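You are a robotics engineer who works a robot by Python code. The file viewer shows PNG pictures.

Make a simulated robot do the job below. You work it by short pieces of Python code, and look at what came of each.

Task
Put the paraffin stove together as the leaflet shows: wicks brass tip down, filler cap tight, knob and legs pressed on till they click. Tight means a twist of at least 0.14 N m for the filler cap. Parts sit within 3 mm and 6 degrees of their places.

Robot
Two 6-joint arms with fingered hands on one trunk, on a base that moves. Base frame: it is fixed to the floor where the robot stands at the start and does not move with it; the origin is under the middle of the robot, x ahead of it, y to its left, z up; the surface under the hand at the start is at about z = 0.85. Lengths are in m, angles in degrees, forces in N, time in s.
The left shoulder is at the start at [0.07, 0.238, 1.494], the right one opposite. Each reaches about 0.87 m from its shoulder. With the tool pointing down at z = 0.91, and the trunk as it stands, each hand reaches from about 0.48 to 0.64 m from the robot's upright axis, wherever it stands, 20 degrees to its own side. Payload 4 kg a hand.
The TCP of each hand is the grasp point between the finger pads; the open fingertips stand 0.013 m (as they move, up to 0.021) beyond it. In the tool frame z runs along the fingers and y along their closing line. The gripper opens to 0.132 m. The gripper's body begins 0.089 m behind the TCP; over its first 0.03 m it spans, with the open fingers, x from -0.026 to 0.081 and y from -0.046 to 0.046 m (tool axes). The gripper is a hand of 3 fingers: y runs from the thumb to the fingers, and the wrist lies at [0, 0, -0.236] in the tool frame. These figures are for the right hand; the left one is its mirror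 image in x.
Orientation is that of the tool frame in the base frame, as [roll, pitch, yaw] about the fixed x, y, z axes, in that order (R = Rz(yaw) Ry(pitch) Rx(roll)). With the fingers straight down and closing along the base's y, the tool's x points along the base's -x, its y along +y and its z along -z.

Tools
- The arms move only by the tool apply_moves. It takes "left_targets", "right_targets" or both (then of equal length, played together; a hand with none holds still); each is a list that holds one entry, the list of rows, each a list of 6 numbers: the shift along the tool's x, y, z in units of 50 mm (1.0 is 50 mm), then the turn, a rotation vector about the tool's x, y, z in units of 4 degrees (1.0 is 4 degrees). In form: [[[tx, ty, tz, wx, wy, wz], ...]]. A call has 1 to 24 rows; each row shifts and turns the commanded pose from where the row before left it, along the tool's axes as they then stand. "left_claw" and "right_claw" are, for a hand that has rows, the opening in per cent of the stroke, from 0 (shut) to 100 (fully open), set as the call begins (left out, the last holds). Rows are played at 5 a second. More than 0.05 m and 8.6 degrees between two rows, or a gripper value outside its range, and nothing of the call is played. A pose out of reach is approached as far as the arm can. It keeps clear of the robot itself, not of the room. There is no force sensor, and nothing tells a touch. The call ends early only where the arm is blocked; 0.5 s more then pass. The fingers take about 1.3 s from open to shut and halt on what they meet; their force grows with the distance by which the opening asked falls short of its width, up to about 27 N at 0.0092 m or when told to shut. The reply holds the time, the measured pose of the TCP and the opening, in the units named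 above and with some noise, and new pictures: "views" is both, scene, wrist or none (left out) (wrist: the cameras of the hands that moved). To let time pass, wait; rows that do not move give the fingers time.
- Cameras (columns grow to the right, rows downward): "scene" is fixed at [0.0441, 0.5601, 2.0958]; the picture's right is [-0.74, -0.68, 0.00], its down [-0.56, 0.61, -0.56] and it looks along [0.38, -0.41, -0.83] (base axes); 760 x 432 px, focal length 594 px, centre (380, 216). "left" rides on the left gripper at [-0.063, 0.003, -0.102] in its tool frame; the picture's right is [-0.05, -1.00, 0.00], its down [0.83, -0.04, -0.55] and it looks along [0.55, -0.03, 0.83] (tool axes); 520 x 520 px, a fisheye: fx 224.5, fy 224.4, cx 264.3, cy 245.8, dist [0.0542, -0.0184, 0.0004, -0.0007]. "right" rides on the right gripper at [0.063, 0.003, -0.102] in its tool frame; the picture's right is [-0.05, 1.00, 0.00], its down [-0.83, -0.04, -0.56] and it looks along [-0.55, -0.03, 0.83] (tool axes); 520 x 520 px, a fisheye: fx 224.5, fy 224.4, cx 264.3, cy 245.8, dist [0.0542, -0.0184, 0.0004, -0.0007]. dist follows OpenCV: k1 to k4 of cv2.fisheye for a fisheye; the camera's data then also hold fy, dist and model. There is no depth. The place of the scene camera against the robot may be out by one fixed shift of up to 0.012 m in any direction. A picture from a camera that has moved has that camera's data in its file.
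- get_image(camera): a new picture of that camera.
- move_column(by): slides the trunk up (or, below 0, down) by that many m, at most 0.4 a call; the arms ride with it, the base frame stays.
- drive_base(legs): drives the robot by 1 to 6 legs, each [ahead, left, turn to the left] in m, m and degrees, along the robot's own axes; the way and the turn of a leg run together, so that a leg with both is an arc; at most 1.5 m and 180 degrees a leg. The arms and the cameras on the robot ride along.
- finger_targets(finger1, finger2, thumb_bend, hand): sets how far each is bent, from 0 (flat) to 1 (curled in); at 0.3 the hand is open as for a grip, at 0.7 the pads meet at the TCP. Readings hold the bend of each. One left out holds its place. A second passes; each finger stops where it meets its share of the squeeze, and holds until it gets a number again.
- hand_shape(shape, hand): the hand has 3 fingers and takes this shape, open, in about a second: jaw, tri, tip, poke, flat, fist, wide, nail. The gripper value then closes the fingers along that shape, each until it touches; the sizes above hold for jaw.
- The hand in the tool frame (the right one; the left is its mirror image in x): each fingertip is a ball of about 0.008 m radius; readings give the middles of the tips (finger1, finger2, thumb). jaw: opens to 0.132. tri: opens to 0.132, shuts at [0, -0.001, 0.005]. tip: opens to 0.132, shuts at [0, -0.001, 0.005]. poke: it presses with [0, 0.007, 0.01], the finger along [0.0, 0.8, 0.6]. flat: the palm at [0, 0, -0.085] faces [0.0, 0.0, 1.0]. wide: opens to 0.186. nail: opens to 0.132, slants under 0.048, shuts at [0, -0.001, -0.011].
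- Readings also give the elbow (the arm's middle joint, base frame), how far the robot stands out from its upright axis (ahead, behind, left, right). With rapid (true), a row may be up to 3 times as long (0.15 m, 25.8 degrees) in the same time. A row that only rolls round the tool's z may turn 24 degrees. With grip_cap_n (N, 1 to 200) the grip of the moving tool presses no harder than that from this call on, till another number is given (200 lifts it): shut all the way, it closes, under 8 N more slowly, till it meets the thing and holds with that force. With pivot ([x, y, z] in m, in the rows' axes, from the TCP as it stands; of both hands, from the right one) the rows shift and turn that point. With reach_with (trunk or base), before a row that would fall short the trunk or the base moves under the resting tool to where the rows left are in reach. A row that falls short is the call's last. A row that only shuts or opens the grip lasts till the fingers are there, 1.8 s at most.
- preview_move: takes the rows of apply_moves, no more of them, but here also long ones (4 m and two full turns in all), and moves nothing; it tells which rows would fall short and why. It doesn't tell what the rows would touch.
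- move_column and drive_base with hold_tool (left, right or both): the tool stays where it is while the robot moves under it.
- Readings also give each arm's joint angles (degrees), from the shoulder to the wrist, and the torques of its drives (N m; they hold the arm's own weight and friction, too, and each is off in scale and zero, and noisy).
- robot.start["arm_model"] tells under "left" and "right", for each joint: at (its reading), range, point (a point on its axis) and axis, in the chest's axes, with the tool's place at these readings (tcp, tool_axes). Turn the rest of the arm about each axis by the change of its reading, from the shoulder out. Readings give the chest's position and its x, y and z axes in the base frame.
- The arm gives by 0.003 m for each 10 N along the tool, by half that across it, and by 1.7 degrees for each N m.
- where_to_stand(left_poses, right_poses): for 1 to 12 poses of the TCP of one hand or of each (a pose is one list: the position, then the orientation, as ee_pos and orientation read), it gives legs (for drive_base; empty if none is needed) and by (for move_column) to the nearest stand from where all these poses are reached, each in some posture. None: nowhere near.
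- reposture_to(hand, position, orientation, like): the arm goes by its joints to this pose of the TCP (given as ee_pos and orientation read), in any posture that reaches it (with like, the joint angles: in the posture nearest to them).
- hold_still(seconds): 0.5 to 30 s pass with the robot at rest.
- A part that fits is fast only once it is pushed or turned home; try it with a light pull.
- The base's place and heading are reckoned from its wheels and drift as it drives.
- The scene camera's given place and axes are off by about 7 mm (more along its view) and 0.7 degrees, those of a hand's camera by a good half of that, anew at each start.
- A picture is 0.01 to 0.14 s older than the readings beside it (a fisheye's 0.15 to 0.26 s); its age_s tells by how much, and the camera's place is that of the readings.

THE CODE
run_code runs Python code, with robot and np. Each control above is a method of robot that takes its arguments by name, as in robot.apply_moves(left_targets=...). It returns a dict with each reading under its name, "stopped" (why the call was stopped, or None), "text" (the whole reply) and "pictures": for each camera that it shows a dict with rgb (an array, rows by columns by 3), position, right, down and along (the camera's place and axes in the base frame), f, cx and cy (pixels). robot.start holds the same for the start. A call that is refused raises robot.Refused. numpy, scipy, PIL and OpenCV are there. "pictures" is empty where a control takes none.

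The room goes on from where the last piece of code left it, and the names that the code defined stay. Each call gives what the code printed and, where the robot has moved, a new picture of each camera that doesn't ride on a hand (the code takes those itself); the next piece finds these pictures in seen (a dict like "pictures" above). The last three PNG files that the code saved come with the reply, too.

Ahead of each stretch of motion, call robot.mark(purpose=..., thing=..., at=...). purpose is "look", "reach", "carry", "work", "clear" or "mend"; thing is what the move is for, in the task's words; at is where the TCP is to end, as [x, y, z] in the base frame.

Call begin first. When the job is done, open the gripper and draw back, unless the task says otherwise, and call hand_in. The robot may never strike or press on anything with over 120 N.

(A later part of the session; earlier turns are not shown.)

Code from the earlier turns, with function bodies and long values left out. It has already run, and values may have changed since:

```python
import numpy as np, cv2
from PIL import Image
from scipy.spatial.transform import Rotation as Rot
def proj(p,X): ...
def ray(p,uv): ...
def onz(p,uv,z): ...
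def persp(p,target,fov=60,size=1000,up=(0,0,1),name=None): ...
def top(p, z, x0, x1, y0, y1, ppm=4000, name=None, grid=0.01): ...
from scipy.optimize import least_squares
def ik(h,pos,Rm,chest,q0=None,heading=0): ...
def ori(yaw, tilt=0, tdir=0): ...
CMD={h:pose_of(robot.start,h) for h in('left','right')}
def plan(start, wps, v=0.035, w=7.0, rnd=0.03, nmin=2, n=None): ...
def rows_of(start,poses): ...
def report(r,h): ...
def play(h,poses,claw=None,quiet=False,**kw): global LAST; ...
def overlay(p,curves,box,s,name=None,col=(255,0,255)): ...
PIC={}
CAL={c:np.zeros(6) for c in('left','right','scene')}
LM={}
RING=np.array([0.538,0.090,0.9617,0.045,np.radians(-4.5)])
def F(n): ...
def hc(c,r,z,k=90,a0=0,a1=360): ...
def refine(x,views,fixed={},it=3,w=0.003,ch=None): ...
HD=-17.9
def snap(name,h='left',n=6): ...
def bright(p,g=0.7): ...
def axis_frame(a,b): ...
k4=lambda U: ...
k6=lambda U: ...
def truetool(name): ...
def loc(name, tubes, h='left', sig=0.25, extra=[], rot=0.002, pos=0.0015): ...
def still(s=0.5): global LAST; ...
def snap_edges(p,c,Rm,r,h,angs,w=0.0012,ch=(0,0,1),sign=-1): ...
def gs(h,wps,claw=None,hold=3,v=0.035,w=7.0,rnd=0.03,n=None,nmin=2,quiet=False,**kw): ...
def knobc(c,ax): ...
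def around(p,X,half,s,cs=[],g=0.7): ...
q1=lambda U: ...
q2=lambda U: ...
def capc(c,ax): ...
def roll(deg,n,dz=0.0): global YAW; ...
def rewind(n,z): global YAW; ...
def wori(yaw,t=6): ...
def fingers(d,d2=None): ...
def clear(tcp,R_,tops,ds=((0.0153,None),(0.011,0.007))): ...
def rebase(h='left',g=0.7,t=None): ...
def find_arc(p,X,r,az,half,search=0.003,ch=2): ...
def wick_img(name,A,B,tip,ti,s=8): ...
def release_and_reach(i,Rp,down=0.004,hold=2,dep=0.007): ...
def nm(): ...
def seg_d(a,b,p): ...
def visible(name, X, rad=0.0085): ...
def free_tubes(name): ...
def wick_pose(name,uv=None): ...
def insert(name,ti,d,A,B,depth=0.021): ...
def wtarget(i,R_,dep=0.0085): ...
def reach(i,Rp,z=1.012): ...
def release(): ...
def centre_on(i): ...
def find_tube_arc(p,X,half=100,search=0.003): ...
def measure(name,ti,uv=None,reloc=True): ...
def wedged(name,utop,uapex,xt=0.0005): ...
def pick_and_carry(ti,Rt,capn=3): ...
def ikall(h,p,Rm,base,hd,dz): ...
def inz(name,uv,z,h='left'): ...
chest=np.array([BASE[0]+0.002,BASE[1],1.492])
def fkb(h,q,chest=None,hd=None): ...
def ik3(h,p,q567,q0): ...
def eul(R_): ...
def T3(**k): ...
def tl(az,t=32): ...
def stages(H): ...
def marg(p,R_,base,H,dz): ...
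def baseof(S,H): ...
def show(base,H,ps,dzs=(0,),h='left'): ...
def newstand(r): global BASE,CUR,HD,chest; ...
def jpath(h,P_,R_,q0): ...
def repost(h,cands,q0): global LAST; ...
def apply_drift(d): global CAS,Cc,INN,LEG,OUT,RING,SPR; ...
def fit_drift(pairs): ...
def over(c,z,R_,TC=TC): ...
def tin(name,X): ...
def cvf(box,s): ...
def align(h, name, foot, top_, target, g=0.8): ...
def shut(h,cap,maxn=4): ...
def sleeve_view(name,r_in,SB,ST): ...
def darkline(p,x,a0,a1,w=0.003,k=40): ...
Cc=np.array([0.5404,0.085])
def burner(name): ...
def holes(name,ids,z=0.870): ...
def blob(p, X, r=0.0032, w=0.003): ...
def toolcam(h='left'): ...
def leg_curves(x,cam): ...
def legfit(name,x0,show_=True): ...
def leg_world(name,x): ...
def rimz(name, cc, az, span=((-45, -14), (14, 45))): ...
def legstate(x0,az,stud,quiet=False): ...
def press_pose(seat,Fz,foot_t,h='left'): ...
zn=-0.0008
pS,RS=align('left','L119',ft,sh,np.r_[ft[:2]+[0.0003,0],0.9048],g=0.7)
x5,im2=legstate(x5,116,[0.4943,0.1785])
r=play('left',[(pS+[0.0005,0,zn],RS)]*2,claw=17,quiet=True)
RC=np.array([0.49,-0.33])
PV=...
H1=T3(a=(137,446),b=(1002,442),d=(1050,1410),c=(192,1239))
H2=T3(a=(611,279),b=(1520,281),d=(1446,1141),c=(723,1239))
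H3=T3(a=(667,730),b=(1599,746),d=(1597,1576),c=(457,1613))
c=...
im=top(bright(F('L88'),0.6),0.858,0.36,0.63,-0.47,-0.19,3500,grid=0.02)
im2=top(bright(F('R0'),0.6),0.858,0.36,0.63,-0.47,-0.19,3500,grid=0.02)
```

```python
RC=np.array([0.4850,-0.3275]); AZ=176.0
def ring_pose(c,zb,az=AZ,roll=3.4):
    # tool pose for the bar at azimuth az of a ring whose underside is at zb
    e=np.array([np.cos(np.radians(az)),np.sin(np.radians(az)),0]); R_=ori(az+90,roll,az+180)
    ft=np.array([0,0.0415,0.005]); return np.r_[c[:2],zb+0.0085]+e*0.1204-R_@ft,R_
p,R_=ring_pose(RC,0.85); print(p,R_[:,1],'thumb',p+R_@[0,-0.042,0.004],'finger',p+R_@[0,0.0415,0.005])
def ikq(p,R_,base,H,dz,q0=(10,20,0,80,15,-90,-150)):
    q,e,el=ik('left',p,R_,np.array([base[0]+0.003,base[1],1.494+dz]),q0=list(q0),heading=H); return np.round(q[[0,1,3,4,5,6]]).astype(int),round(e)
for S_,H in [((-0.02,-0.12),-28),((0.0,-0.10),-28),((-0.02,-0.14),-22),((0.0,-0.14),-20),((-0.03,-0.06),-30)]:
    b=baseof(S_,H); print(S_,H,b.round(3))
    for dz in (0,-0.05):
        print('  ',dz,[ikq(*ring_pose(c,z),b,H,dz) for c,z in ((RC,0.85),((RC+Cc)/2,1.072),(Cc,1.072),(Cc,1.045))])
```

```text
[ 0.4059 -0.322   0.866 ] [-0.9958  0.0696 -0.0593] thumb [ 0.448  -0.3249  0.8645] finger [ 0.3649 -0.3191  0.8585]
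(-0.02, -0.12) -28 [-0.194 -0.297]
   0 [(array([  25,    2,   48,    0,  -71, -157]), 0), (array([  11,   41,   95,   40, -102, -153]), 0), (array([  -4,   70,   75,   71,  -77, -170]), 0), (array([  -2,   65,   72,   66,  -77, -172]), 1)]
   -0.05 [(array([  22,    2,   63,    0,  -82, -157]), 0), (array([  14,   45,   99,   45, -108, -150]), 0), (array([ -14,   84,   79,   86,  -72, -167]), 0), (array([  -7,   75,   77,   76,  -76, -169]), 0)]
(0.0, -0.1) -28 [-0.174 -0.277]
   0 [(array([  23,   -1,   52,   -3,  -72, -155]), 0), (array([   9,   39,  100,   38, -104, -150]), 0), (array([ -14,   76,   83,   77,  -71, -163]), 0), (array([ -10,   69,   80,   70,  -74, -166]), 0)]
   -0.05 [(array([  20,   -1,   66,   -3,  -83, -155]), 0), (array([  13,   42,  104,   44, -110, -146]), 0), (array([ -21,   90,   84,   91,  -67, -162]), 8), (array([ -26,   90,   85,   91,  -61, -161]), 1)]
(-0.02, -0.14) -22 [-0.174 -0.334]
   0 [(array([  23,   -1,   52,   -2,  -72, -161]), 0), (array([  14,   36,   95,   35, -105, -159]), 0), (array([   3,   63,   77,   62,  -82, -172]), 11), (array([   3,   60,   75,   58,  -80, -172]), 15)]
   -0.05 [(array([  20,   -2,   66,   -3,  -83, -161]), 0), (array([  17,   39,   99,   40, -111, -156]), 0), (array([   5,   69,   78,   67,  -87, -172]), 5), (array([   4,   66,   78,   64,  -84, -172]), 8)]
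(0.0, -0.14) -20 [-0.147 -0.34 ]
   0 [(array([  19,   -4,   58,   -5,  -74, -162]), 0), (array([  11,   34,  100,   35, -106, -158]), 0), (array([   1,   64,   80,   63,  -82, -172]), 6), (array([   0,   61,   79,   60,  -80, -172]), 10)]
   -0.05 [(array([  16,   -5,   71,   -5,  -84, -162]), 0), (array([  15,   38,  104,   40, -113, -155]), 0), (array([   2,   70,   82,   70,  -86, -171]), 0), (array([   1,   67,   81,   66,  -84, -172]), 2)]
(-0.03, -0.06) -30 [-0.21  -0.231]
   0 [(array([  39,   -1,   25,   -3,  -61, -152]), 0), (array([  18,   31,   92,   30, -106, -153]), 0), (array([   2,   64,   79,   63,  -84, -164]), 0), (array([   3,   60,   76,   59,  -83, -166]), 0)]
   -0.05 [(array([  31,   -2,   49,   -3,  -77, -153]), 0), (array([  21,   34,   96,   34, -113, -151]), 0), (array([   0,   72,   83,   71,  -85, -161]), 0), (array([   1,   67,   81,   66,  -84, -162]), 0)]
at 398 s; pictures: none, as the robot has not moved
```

```python
for az,q7 in ((56,70),(296,-50)):
    print('bar',az,ring_pose(RC,0.85,az)[0].round(3),ring_pose(Cc,1.045,az)[0].round(3))
    for S_,H in ([((0.08,-0.02),-28),((0.07,0.02),-30),((0.10,-0.06),-22),((0.09,0.0),-35)] if az==56 else [((0.07,-0.14),-28),((0.08,-0.18),-24),((0.07,-0.11),-34)]):
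        b=baseof(S_,H); print(S_,H,b.round(3))
        for dz in (0,-0.05):
            print('  ',dz,[ikq(*ring_pose(c,z,az),b,H,dz,(10,20,0,80,15,-90,q7)) for c,z in ((RC,0.85),((RC+Cc)/2,1.072),(Cc,1.072),(Cc,1.045))])
```

```text
bar 56 [ 0.529 -0.262  0.866] [0.585 0.151 1.061]
(0.08, -0.02) -28 [-0.094 -0.197]
   0 [(array([ 47,   1,  11,   5, -57,  81]), 6), (array([  23,   32,   83,   34, -108,   81]), 0), (array([ 17,  56,  64,  55, -93,  63]), 0), (array([ 18,  53,  60,  52, -91,  61]), 0)]
   -0.05 [(array([ 36,   1,  41,   4, -77,  82]), 0), (array([  26,   34,   87,   37, -114,   84]), 0), (array([ 18,  60,  69,  60, -98,  66]), 0), (array([ 17,  58,  66,  57, -96,  64]), 0)]
(0.07, 0.02) -30 [-0.11  -0.151]
   0 [(array([ 48,   0,  11,   4, -55,  84]), 22), (array([  27,   28,   79,   29, -108,   82]), 0), (array([ 20,  53,  65,  52, -95,  66]), 0), (array([ 20,  50,  61,  50, -92,  64]), 0)]
   -0.05 [(array([ 52,   0,  11,   4, -63,  84]), 1), (array([  30,   30,   83,   32, -115,   84]), 0), (array([  20,   57,   70,   56, -100,   69]), 0), (array([ 20,  55,  67,  54, -97,  68]), 0)]
(0.1, -0.06) -22 [-0.054 -0.254]
   0 [(array([ 31,  -1,  40,   2, -71,  78]), 0), (array([  19,   32,   89,   35, -109,   78]), 0), (array([ 18,  55,  65,  54, -95,  58]), 0), (array([ 18,  52,  62,  51, -92,  56]), 0)]
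   -0.05 [(array([ 26,  -1,  57,   2, -84,  78]), 0), (array([  22,   35,   93,   39, -115,   82]), 2), (array([ 18,  59,  70,  58, -99,  61]), 0), (array([ 18,  57,  68,  56, -97,  60]), 0)]
(0.09, 0.0) -35 [-0.104 -0.155]
   0 [(array([ 47,   5,  11,   8, -57,  84]), 6), (array([  18,   39,   85,   42, -105,   89]), 0), (array([  1,  67,  70,  71, -85,  72]), 0), (array([  3,  63,  66,  67, -84,  70]), 0)]
   -0.05 [(array([ 36,   5,  40,   8, -77,  86]), 0), (array([  21,   42,   90,   46, -111,   92]), 0), (array([ -3,  76,  74,  81, -84,  75]), 0), (array([ -1,  71,  72,  75, -85,  74]), 0)]
bar 296 [ 0.52  -0.399  0.866] [0.575 0.014 1.061]
(0.07, -0.14) -28 [-0.104 -0.317]
   0 [(array([ 47,  -2,  11,  -4, -58, -32]), 16), (array([  26,   26,   82,   22, -111,  -40]), 0), (array([ 18,  52,  69,  46, -97, -53]), 0), (array([ 18,  50,  66,  44, -94, -55]), 0)]
   -0.05 [(array([ 44,  -2,  26,  -4, -73, -33]), 0), (array([  27,   29,   88,   28, -115,  -38]), 12), (array([  19,   56,   74,   50, -102,  -50]), 0), (array([ 19,  54,  71,  48, -99, -52]), 0)]
(0.08, -0.18) -24 [-0.081 -0.369]
   0 [(array([ 47,  -3,  11,  -5, -60, -36]), 0), (array([  23,   27,   86,   24, -112,  -43]), 0), (array([ 18,  52,  68,  46, -96, -58]), 0), (array([ 19,  50,  65,  44, -93, -59]), 0)]
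   -0.05 [(array([ 33,  -3,  46,  -5, -81, -37]), 0), (array([  23,   32,   92,   31, -115,  -39]), 13), (array([  20,   57,   73,   50, -102,  -55]), 0), (array([ 19,  54,  70,  48, -99, -56]), 0)]
(0.07, -0.11) -34 [-0.121 -0.268]
   0 [(array([ 48,   0,  11,  -2, -57, -30]), 26), (array([  26,   29,   81,   25, -110,  -35]), 0), (array([ 12,  57,  71,  53, -94, -46]), 0), (array([ 12,  54,  68,  50, -92, -48]), 0)]
   -0.05 [(array([ 52,   0,  11,  -2, -65, -30]), 5), (array([  27,   32,   86,   30, -115,  -33]), 8), (array([ 12,  62,  76,  58, -98, -43]), 0), (array([ 12,  60,  74,  55, -96, -44]), 0)]
at 398 s; pictures: none, as the robot has not moved
```

```python
p0=CMD['left'][0].copy()
r=gs('left',[(p0+[0,0,0.09],RS),(p0+[0.004,0,0.125],ori(-55,5,0))],v=0.034,rnd=0.01,hold=1); print(r['left_joint angles'])
n=nm(); f=snap(n,n=4); print(n); Image.fromarray(bright(f)['rgb']).resize((1040,1040),Image.BICUBIC).save('a.png')
AZ=56.0; Gr,Rr=ring_pose(RC,0.85,AZ)
robot.mark(purpose='reach',thing='pot ring',at=Gr.tolist())
r=robot.drive_base(legs=[[0.077,-0.148,-5.5]]); LAST=r; print(r['text']); newstand(r)
n=nm(); f=snap(n); print(n); Image.fromarray(bright(f)['rgb']).resize((1040,1040),Image.BICUBIC).save('b.png')
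```

```text
left t 399.6 pos [0.5007 0.1798 1.1007] err mm [ 1.2 -0.6  0.4] rot [-0.3  0.3  0.2] w 0.0326 stop None
[5.5, 45.3, 0.0, 104.0, 44.9, -100.9, -115.2]
L122 tool by cam [0.5003 0.1794 1.0995] err mm [ 0.8 -1.  -0.8] rot [-0.34  0.22  0.05]
L122
clock: 401.6
left_ee_pos: [0.5347, -0.0432, 1.1001]
left_orientation: [-176.2, -2.7, -60.5]
left_width: 0.0326
left_shape: wide
left_bend: [0.6, 0.61, 0.6]
left_fingertips: [[-0.012, 0.0245, 0.004], [0.0118, 0.0245, 0.0052], [0.0, -0.0245, 0.0037]]
left_joint angles: [5.5, 45.3, 0.0, 104.0, 44.9, -100.9, -115.2]
left_joint torques: [7.82, 9.86, 0.16, 4.26, -0.04, 0.09, 0.03]
left_elbow: [0.2491, 0.1275, 1.2741]
right_ee_pos: [0.1318, -0.6254, 1.0194]
right_orientation: [179.9, 0.1, 154.6]
right_width: 0.1319
right_shape: jaw
right_bend: [0.3, 0.3, 0.3]
right_fingertips: [[0.0119, 0.0737, 0.0048], [-0.0119, 0.0735, 0.0053], [0.0006, -0.075, 0.0042]]
right_joint angles: [-12.6, 7.6, 0.0, 122.7, 7.9, -109.5, -85.7]
right_joint torques: [4.95, -0.31, 1.63, 8.74, -0.01, 0.0, 0.35]
right_elbow: [-0.1547, -0.5096, 1.1772]
trunk travel left (down, up): [-0.94, 0.0]
robot x, y, heading: [-0.0598, -0.2402, -25.6]
stands out: [0.495, 0.262, 0.538, 0.347]
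chest position: [-0.0577, -0.2463, 1.494]
chest axes: [[0.9023, -0.4311, -0.0023], [0.4311, 0.9023, 0.0008], [0.0017, -0.0017, 1.0]]
L123 tool by cam [ 0.5345 -0.0435  1.1005] err mm [-0.2 -0.3  0.4] rot [-0.23 -0.08 -0.08]
L123
at 402 s; pictures: scene, a.png, b.png
```

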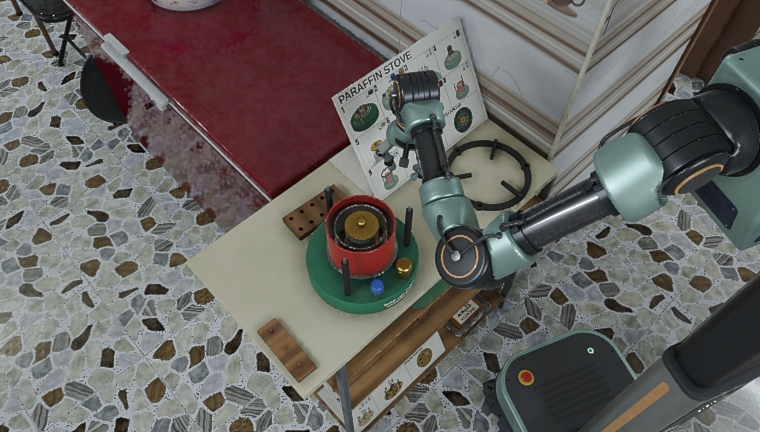

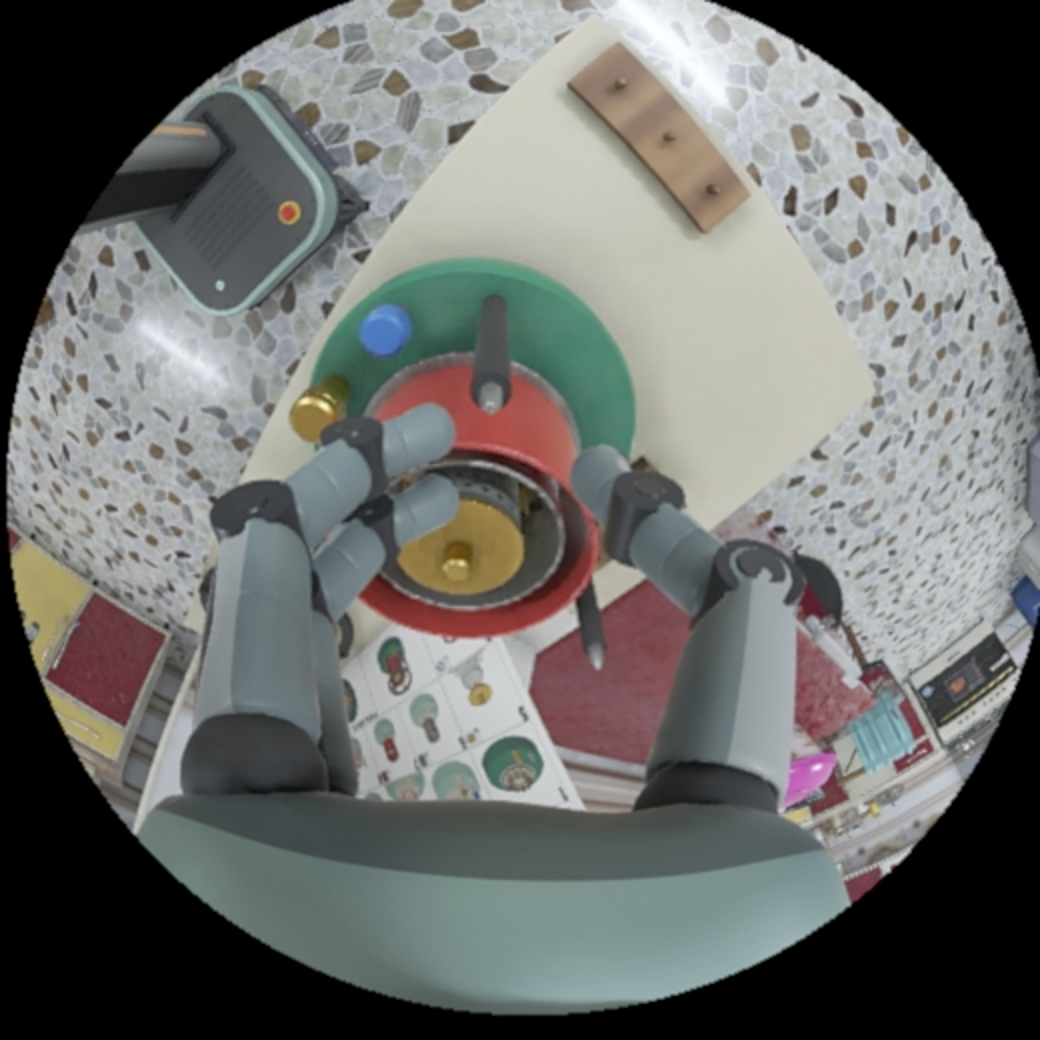

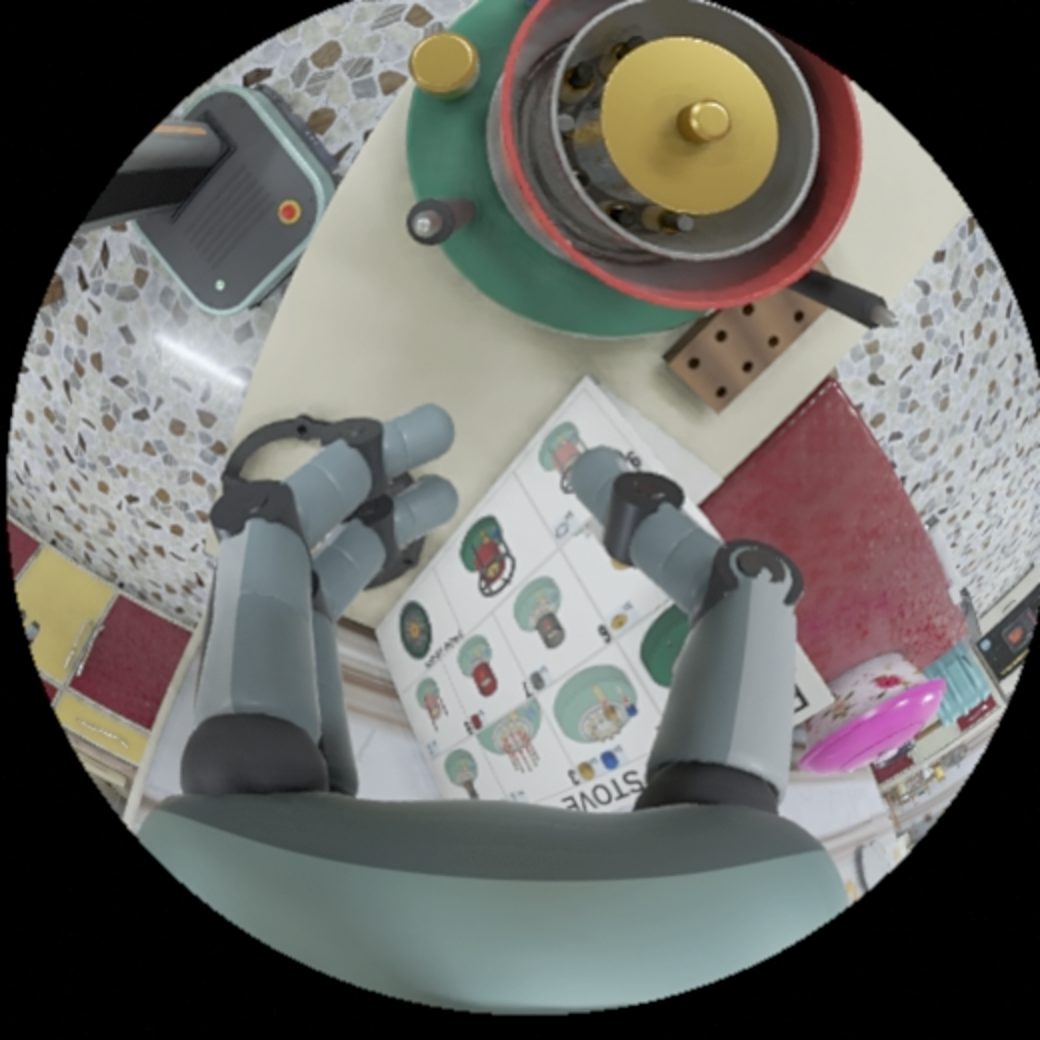

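```python
f=F('L123'); cv=cvf((0,0),2); pairs=[]
for i,u_ in ((0,(693,362)),(1,(721,335)),(5,(721,391)),(6,(747,366)),(8,(799,316))):
    X=onz(f,cv(u_),0.870); x,e=refine(np.r_[X[:2],0.0054,0.87],[(f,0,360,1)],fixed={3:0.870,2:0.0054},w=0.003); print(i,np.round((x[:2]-LM['W%d'%i][:2])*1000,1),e); pairs.append((LM['W%d'%i],x))
X=onz(f,cv((426,222)),1.060); print('pin C',X); pairs+=[(np.array([0.4817,-0.0024]),X)]*2
xd,e=refine(np.r_[onz(f,cv((690,125)),1.0226)[:2],0.0359,1.0226],[(f,0,360,-1)],fixed={3:1.0226},w=0.004,ch=(1,0,-1)); print(xd,e); pairs+=[(np.array([0.5391,0.0831]),xd)]*2
d=fit_drift(pairs); 
Z=Rot.from_euler('z',d[2]).as_matrix()[:2,:2]; RC=Z@(RC-[0.55,0.09])+[0.55,0.09]+d[:2]; RING[:2]=Cc; apply_drift(d); print(RC,Cc)
Gr,Rr=ring_pose(RC,0.85,AZ); p0=CMD['left'][0].copy(); hv=Gr+[0,0,0.045]
way=[(np.array([0.533,-0.10,1.085]),ori(-15,6,-25)),(np.array([0.53,-0.17,1.03]),ori(55,4,-25)),(hv+[0,0.01,0.03],ori(128,2,-124)),(hv,Rr)]
ps=plan(CMD['left'],way,v=0.034,w=8.6,rnd=0.04); 
while np.linalg.norm(np.array(rows_of(CMD['left'],ps))[:,3:],axis=1).max()*4>8.5: ps=plan(CMD['left'],way,v=0.034,w=8.6,rnd=0.04,n=len(ps)+1)
print(len(ps)); q=np.array(LAST['left_joint angles'])
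for p,R_ in ps:
    q,e,_=ik('left',p,R_,chest,q0=q,heading=HD)
    if e>0.5 or q[5]<-112 or q[3]<30: print(p.round(3),q.round(),round(e,1))
print(ik('left',Gr,Rr,chest,q0=q,heading=HD)[0].round())
print(robot.preview_move(left_targets=[rows_of(CMD['left'],ps[1::2]+[(Gr,Rr)])])['text'])
```

```text
0 [-3.8  1.1] 0.44
1 [-4.   1.1] 0.49
5 [-3.7  1. ] 0.55
6 [-3.7  1.1] 0.56
8 [-3.9  0.9] 0.47
pin C [ 0.48   -0.0003  1.06  ]
[0.5376 0.0843 0.0363 1.0226] 0.13
drift mm [-2.7  1.6] deg -0.22 res [ 0.7 -0.   1.1 -0.   0.6 -0.1  0.7 -0.2  1.2  0.  -1.3 -0.2 -1.3 -0.2 -1.3  0.4 -1.3  0.4]
[ 0.4807 -0.3256] [0.5377 0.0866]
30
[ 28.   2.   0.  45.   5. -73.  79.]
every row is in reach
left fingertips at the last pose, as now bent (base frame): [[0.549, -0.246, 0.859], [0.53, -0.232, 0.859], [0.512, -0.28, 0.863]]
at 402 s; pictures: scene
```

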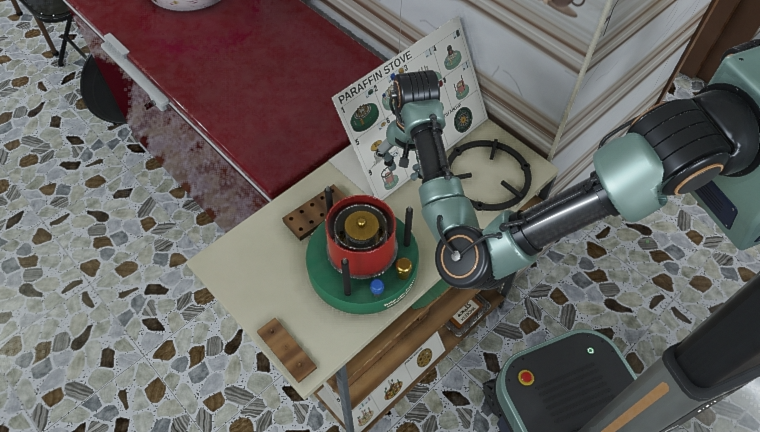

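```python
r=play('left',ps+[ps[-1]]*3,claw=45,quiet=True); report(r,'left'); print(r['left_fingertips'],r['left_joint angles'],r['left_joint torques'])
n=nm(); f=snap(n); print(n); t,R_=truetool(n)
def ring_curves(c,az,zb,Q=np.eye(3)):
    out=[]
    def W(P): 
        P=np.atleast_2d(P); Z=Rot.from_euler('z',az,degrees=True).as_matrix(); return (P@Z.T)@Q.T+np.r_[c[:2],zb]
    out+=[W(hc([0,0],0.113,0.010,120)),W(hc([0,0],0.097,0.010,120))]
    for a in (60,180,300): out.append(W(hc([0.105*np.cos(np.radians(a)),0.105*np.sin(np.radians(a))],0.005,0.010,12)))
    for a in (0,120,240):
        Z=Rot.from_euler('z',a,degrees=True).as_matrix(); out.append(W(np.array([[r_,s,0.022] for r_ in np.linspace(0.045,0.112,10) for s in (-0.004,0.004)])@Z.T))
    return out
overlay(bright(f,0.6),ring_curves(RC,AZ-0.2,0.85)+[t+R_@np.array(a) for a in r['left_fingertips']],(140,40,500,400),4,'a.png');
```

```text
left t 409.5 pos [ 0.5259 -0.2576  0.9123] err mm [0.9 2.3 1.3] rot [ 0.  -0.1  0. ] w 0.081 stop None
[[-0.0119, 0.049, 0.0048], [0.0123, 0.0487, 0.0056], [-0.0005, -0.0513, 0.0041]] [23.6, 1.7, 0.0, 60.2, 4.9, -84.1, 80.3] [12.28, -0.41, 0.18, 5.75, -0.01, -0.04, -0.01]
L124 tool by cam [ 0.527  -0.2574  0.912 ] err mm [1.9 2.6 1.1] rot [ 0.07 -0.16 -0.09]
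L124
at 410 s; pictures: scene, a.png
```

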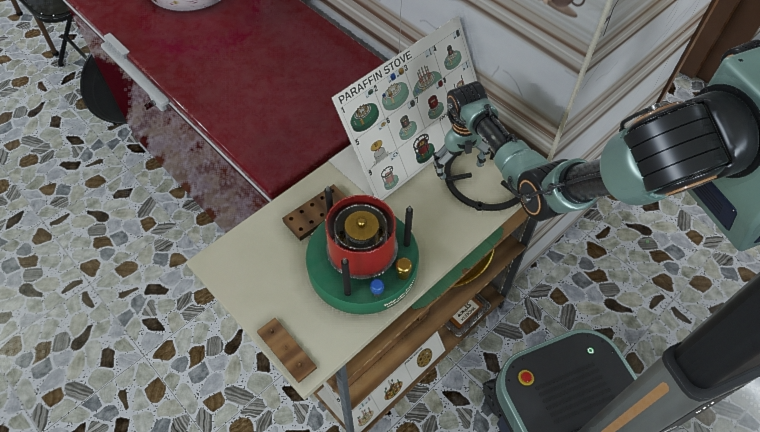

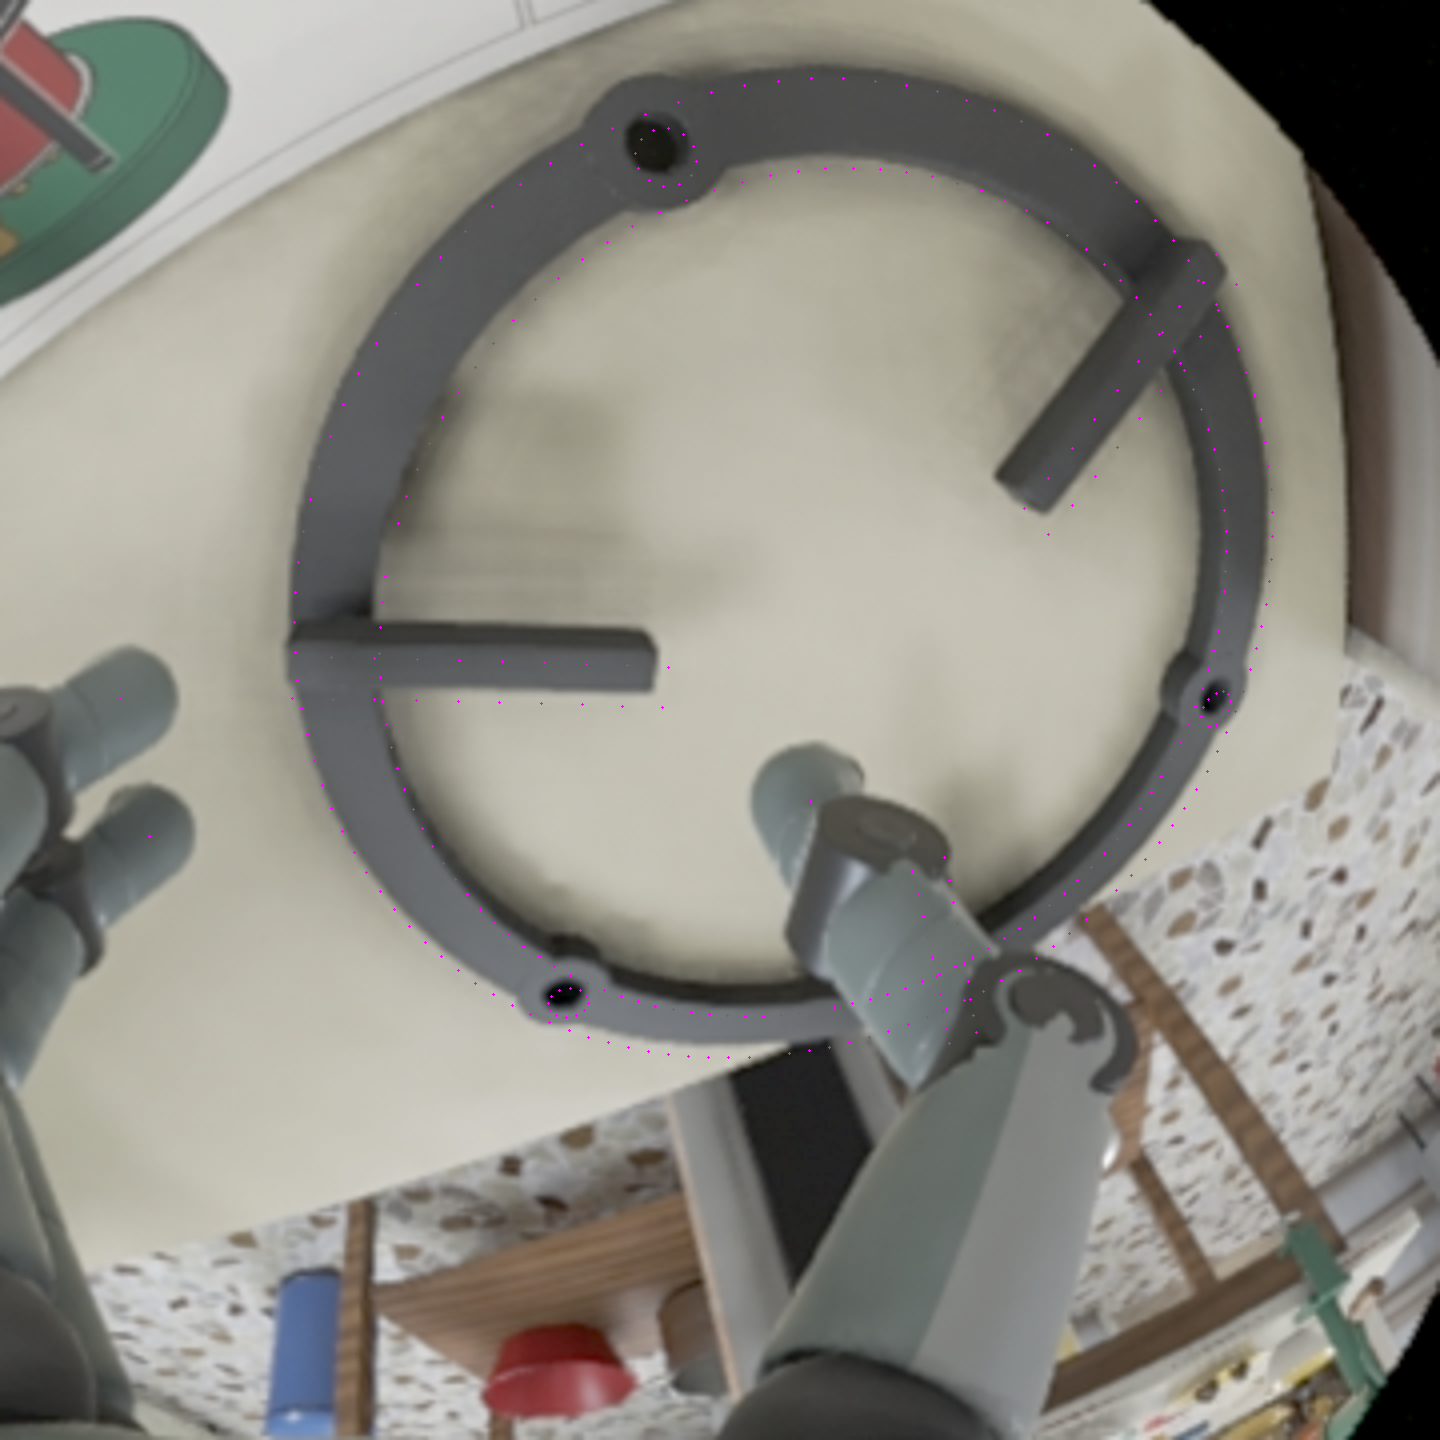

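```python
cv=cvf((140,40),4)
HR=0.105
def holes_pose(p,U,x0,tilt=False):
    # U: pixels of the holes at bar azimuth +60, +180, +300; x = cx,cy,z of their top, bar azimuth, two tilts
    def P(x):
        Q=Rot.from_rotvec([x[4],x[5],0]).as_matrix() if tilt else np.eye(3)
        return np.array([Q@[HR*np.cos(x[3]+a),HR*np.sin(x[3]+a),0] for a in np.radians([60,180,300])])+x[:3]
    s=least_squares(lambda x:(proj(p,P(x))-U).ravel(),np.array(x0[:6 if tilt else 4],float),x_scale=0.001); return s.x,P(s.x),np.round(s.fun,2)
U=cv([(565,994),(1213,698),(657,147)])
x,P_,e=holes_pose(f,U,[*RC,0.86,np.radians(56)]); print(x,np.degrees(x[3]),e)
for nme,u_ in (('bar tip top corners',(657,651)),('',(653,692)),('bar outer top',(290,645)),('',(290,682))):
    for z in (0.872,):
        X=onz(f,cv(u_),z+x[2]-0.86); v=Rot.from_euler('z',-x[3]).as_matrix()@(X-x[:3]); print(nme,z,np.round(v*1000,1))
print('bar lower edge',[np.round(Rot.from_euler('z',-x[3]).as_matrix()@(onz(f,cv(u_),x[2])-x[:3])*1000,1) for u_ in ((645,629),(420,623))])
print('rim outer',[np.linalg.norm(onz(f,cv(u_),x[2])[:2]-x[:2]).round(4) for u_ in ((290,590),(298,710),(720,1043),(1267,520))])
xr=x.copy()
overlay(bright(f,0.6),ring_curves(x,np.degrees(x[3]),x[2]-0.01),(190,40,470,320),5,'a.png');
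```

```text
[ 0.4828 -0.3259  0.8586  0.9771] 55.98482080646984 [ 0.02  0.01 -0.02  0.01 -0.   -0.01]
bar tip top corners 0.872 [46.1 -4.7 12. ]
 0.872 [45.7  3.4 12. ]
bar outer top 0.872 [111.   -4.2  12. ]
 0.872 [111.4   3.   12. ]
bar lower edge [array([45.8, -4.3,  0. ]), array([88.5, -3.9,  0. ])]
rim outer [np.float64(0.113), np.float64(0.1133), np.float64(0.1107), np.float64(0.1127)]
at 410 s; pictures: a.png
```

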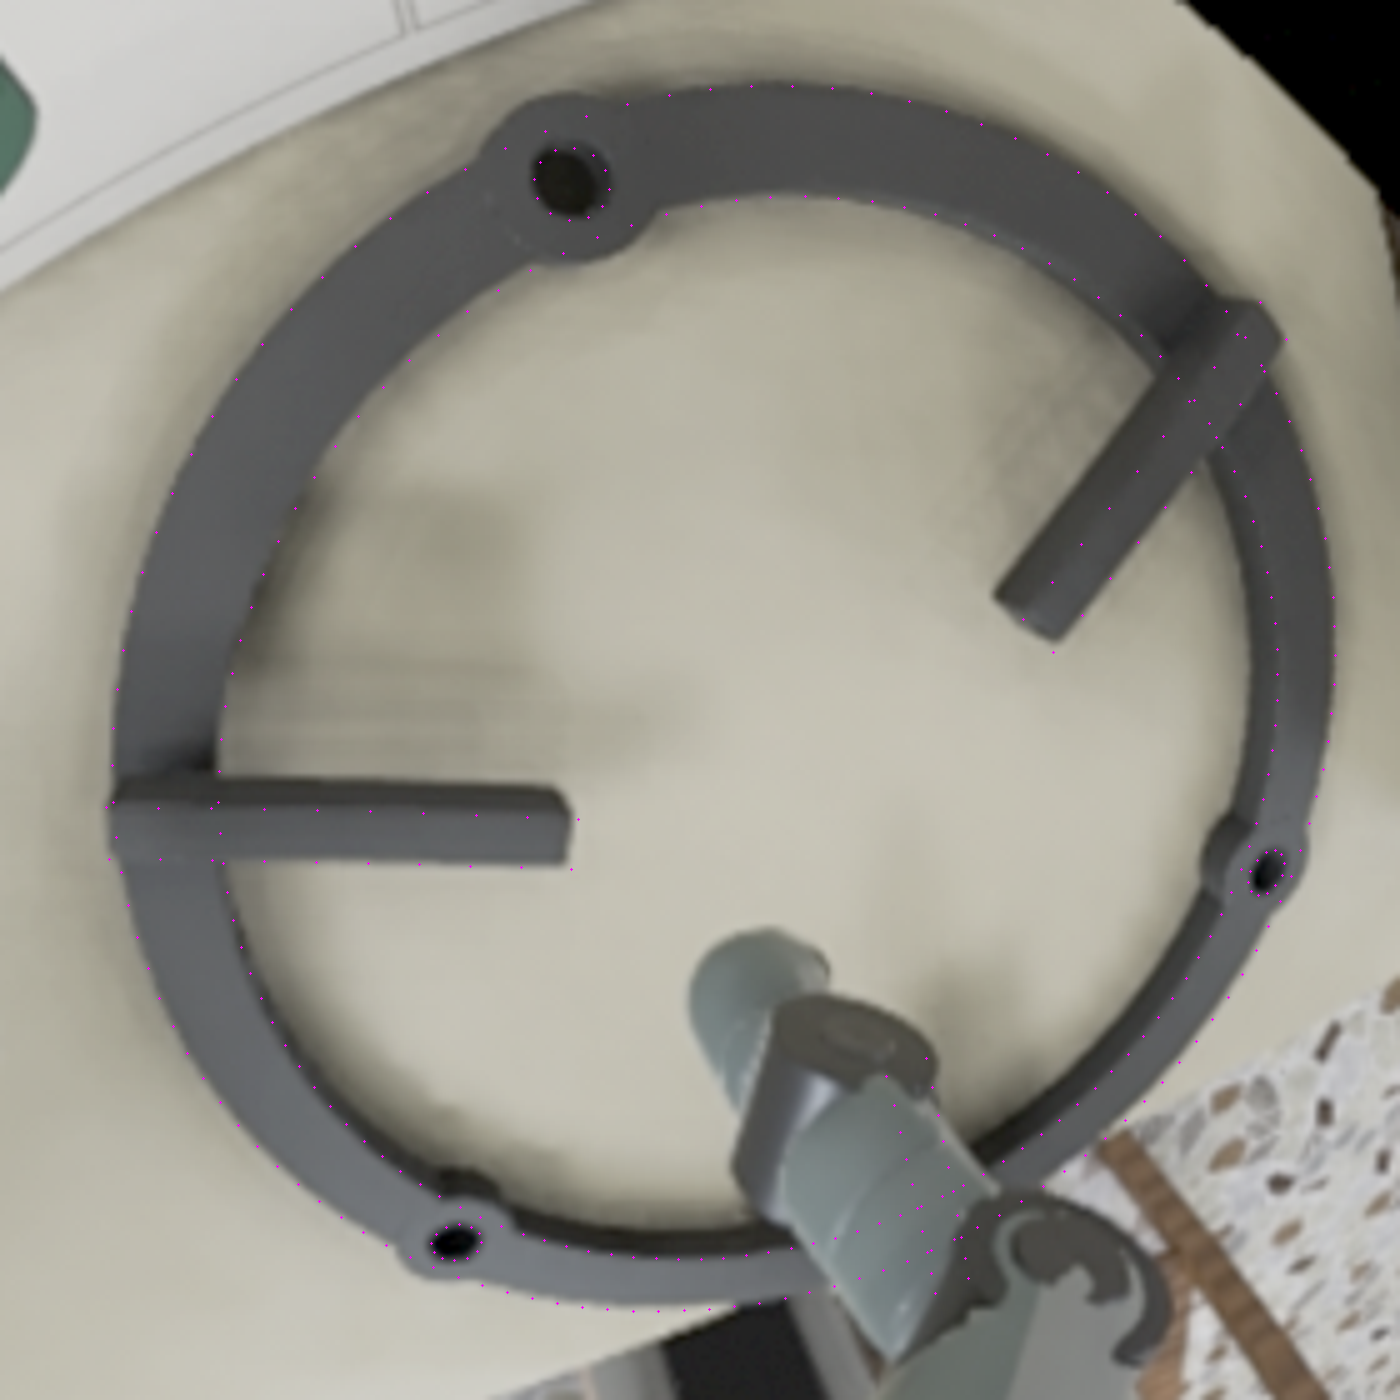

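```python
f=snap('L125')
t,R_=truetool('L125'); print(t, R_)
print(LAST['left_fingertips'], LAST['left_width'])
pg,Rg=ring_pose(xr[:2],0.8495,56.0); print(pg,Rg)
tips=np.array(LAST['left_fingertips'])
cur=[pg+Rg@x for x in tips]
print(np.array(cur))
for c_ in cur:
    d=c_[:2]-xr[:2]; print('r',np.linalg.norm(d),'az',np.degrees(np.arctan2(d[1],d[0])),'z',c_[2])
overlay(f,ring_curves(xr[:2],56,0.8486)+[np.array(cur)],(0,0,520,520),2,'a.png')
```

```text
L125 tool by cam [ 0.527  -0.2574  0.912 ] err mm [1.9 2.6 1.1] rot [ 0.07 -0.16 -0.09]
[ 0.527  -0.2574  0.912 ] [[-0.8282  0.5596 -0.0305]
 [ 0.5604  0.8268 -0.0479]
 [-0.0016 -0.0568 -0.9984]]
[[-0.0119, 0.049, 0.0048], [0.0123, 0.0487, 0.0056], [-0.0005, -0.0513, 0.0041]] 0.081
[ 0.5272 -0.2602  0.8655] [[-0.829   0.5582 -0.0332]
 [ 0.5592  0.8276 -0.0492]
 [-0.     -0.0593 -0.9982]]
[[ 0.5642 -0.2265  0.8578]
 [ 0.544  -0.2133  0.857 ]
 [ 0.4988 -0.3031  0.8644]]
r 0.12845106938340184 az 50.68436609800229 z 0.857754850163765
r 0.12814342404603687 az 61.50808417327579 z 0.8569740502134987
r 0.027821213042219736 az 54.97023066188132 z 0.8644020473129805
at 410 s; pictures: a.png
```

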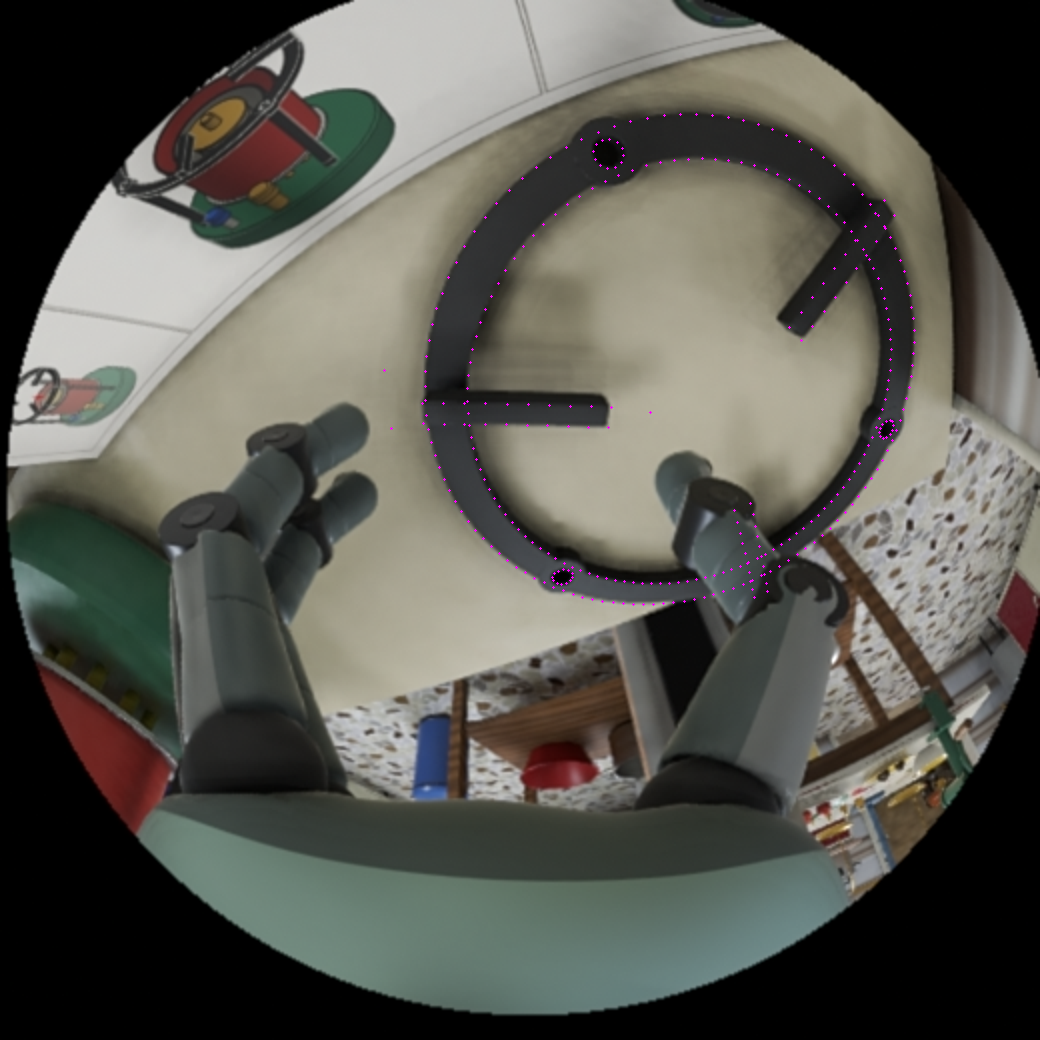

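```python
rebase('left',g=0.8,t=truetool('L125')[0])
pg,Rg=ring_pose(xr[:2],0.8500,56.0)
gs('left',[(pg,Rg)],v=0.018)
f=snap('L126')
t,R_=truetool('L126'); tips=np.array(LAST['left_fingertips'])
cur=[t+R_@x for x in tips]; print(np.array(cur))
overlay(f,ring_curves(xr[:2],56,0.8486)+[np.array(cur)],(0,0,520,520),2,'a.png')
print(LAST['left_torques'] if 'left_torques' in LAST else [k for k in LAST])
```

```text
left t 411.0 pos [ 0.5273 -0.2621  0.8667] err mm [ 0.1 -1.9  0.7] rot [ 0.1 -0.2  0. ] w 0.0811 stop None
L126 tool by cam [ 0.5273 -0.2609  0.8666] err mm [ 0.1 -0.8  0.7] rot [ 0.2  -0.23 -0.07]
[[ 0.5652 -0.2272  0.8589]
 [ 0.5452 -0.2133  0.8577]
 [ 0.4989 -0.3038  0.8653]]
['stopped', 'text', 'clock', 'left_ee_pos', 'left_orientation', 'left_width', 'left_shape', 'left_bend', 'left_fingertips', 'left_joint angles', 'left_joint torques', 'left_elbow', 'right_ee_pos', 'right_orientation', 'right_width', 'right_shape', 'right_bend', 'right_fingertips', 'right_joint angles', 'right_joint torques', 'right_elbow', "left joints allow a turn about the tool's z of", 'trunk travel left (down, up)', 'robot x, y, heading', 'stands out', 'chest position', 'chest axes', 'pictures']
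at 411 s; pictures: scene, a.png
```

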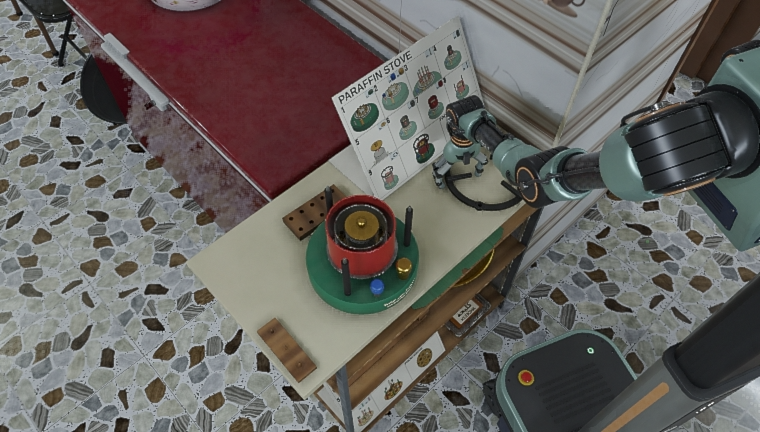

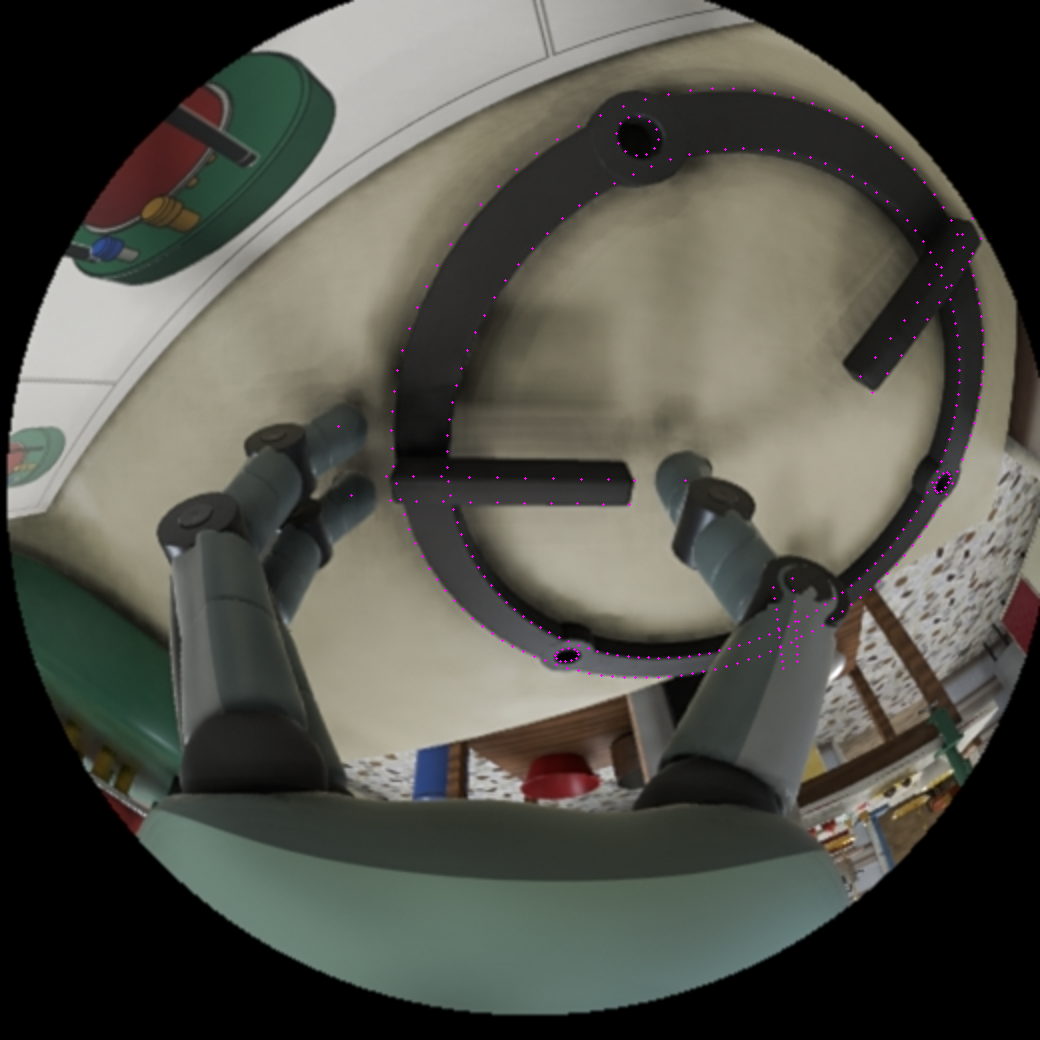

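```python
def holepix(p,P,rad=8):
    # centre of the dark hole near each projected point
    out=[]
    for X in P:
        q=persp(p,X,fov=np.degrees(2*np.arctan(0.012/np.linalg.norm(X-p['position']))),size=240,up=(0,0,1) if abs((X-p['position'])[2])/np.linalg.norm(X-p['position'])<0.999 else (1,0,0))
        out.append(q)
    return out
P0=np.array([[xr[0]+HR*np.cos(xr[3]+a),xr[1]+HR*np.sin(xr[3]+a),xr[2]] for a in np.radians([60,180,300])])
qs=holepix(f,P0)
ims=[np.clip(q['rgb'].astype(float)*2.5,0,255).astype(np.uint8) for q in qs]
U=[]
for q,im in zip(qs,ims):
    g=cv2.GaussianBlur(q['rgb'].astype(np.float32).mean(2),(0,0),2)
    lo=g[90:150,90:150].min(); ringv=np.median(g[110:130,40:55]); th=(lo+ringv)/2
    n,lab=cv2.connectedComponents((g<th).astype(np.uint8)); k=lab[np.unravel_index(np.argmin(g[90:150,90:150]),(60,60))[0]+90,np.unravel_index(np.argmin(g[90:150,90:150]),(60,60))[1]+90]
    m=lab==k; v,u=np.nonzero(m); uv=np.array([u.mean(),v.mean()]); print(lo,ringv,uv,m.sum())
    cv2.drawContours(im,cv2.findContours(m.astype(np.uint8),cv2.RETR_EXTERNAL,cv2.CHAIN_APPROX_NONE)[0],-1,(255,0,255),1)
    U.append(proj(f,q['position']+ray(q,uv)))
U=np.array(U); print(U)
Image.fromarray(np.hstack(ims)).resize((1440,480)).save('a.png')
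print(holes_pose(f,U,xr))
print(holes_pose(f,U,np.r_[xr,0,0],tilt=True))
print(LAST['left_joint torques'])
```

```text
1.8633385e-05 100.87877 [117.4719 113.7991] 4668
0.63036996 68.26747 [123.7611 114.7289] 3663
3.2759984 40.66546 [128.7757 120.9585] 7729
[[283.3471 327.7878]
 [470.9652 241.5406]
 [319.2767  69.188 ]]
(array([ 0.482 , -0.3259,  0.8588,  0.9776]), array([[ 0.4359, -0.2315,  0.8588],
       [ 0.4233, -0.4129,  0.8588],
       [ 0.5867, -0.3332,  0.8588]]), array([ 0.12,  0.  , -0.1 ,  0.08, -0.03, -0.06]))
(array([ 0.4818, -0.3246,  0.8611,  0.9893, -0.0115, -0.0473]), array([[ 0.4347, -0.2309,  0.8578],
       [ 0.4242, -0.4124,  0.8594],
       [ 0.5865, -0.3307,  0.8661]]), array([-0., -0.,  0., -0.,  0.,  0.]))
[11.42, -0.71, 0.07, 4.99, 0.0, 0.1, 0.03]
at 411 s; pictures: a.png
```

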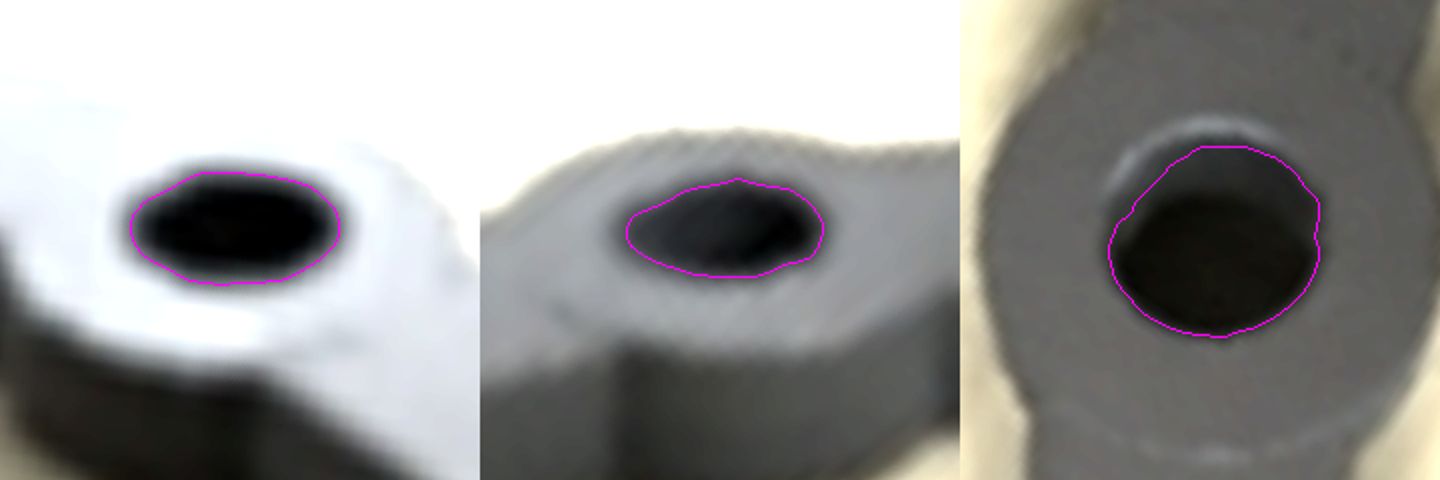

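```python
xr2=holes_pose(f,U,xr)[0]; U_table=U.copy()
p=CMD['left'][0]+[-0.0005,0.0005,-0.0016]
r=play('left',[(p,CMD['left'][1])]*3,claw=0,grip_cap_n=22)
gap=lambda r,h='left':(r[h+'_fingertips'][0][1]+r[h+'_fingertips'][1][1])/2-r[h+'_fingertips'][2][1]
print(gap(r),r['left_fingertips'])
f=snap('L127')
t,R_=truetool('L127'); tips=np.array(LAST['left_fingertips'])
cur=[t+R_@x for x in tips]; print(np.array(cur))
overlay(f,ring_curves(xr2[:2],56,0.8488)+[np.array(cur)],(0,0,520,520),2,'a.png')
```

```text
left t 412.1 pos [ 0.5298 -0.2611  0.8657] err mm [ 3.1 -1.4  1.3] rot [ 0.6 -0.8  0. ] w 0.0747 stop None
0.09265000000000001 [[-0.0116, 0.0444, 0.0051], [0.0116, 0.0427, 0.0056], [0.0005, -0.0491, 0.0039]]
L127 tool by cam [ 0.5289 -0.2595  0.8654] err mm [2.2 0.2 1. ] rot [ 0.57 -0.62 -0.13]
[[ 0.5632 -0.2295  0.8583]
 [ 0.5431 -0.2179  0.8578]
 [ 0.5008 -0.2999  0.8637]]
at 412 s; pictures: scene, a.png
```

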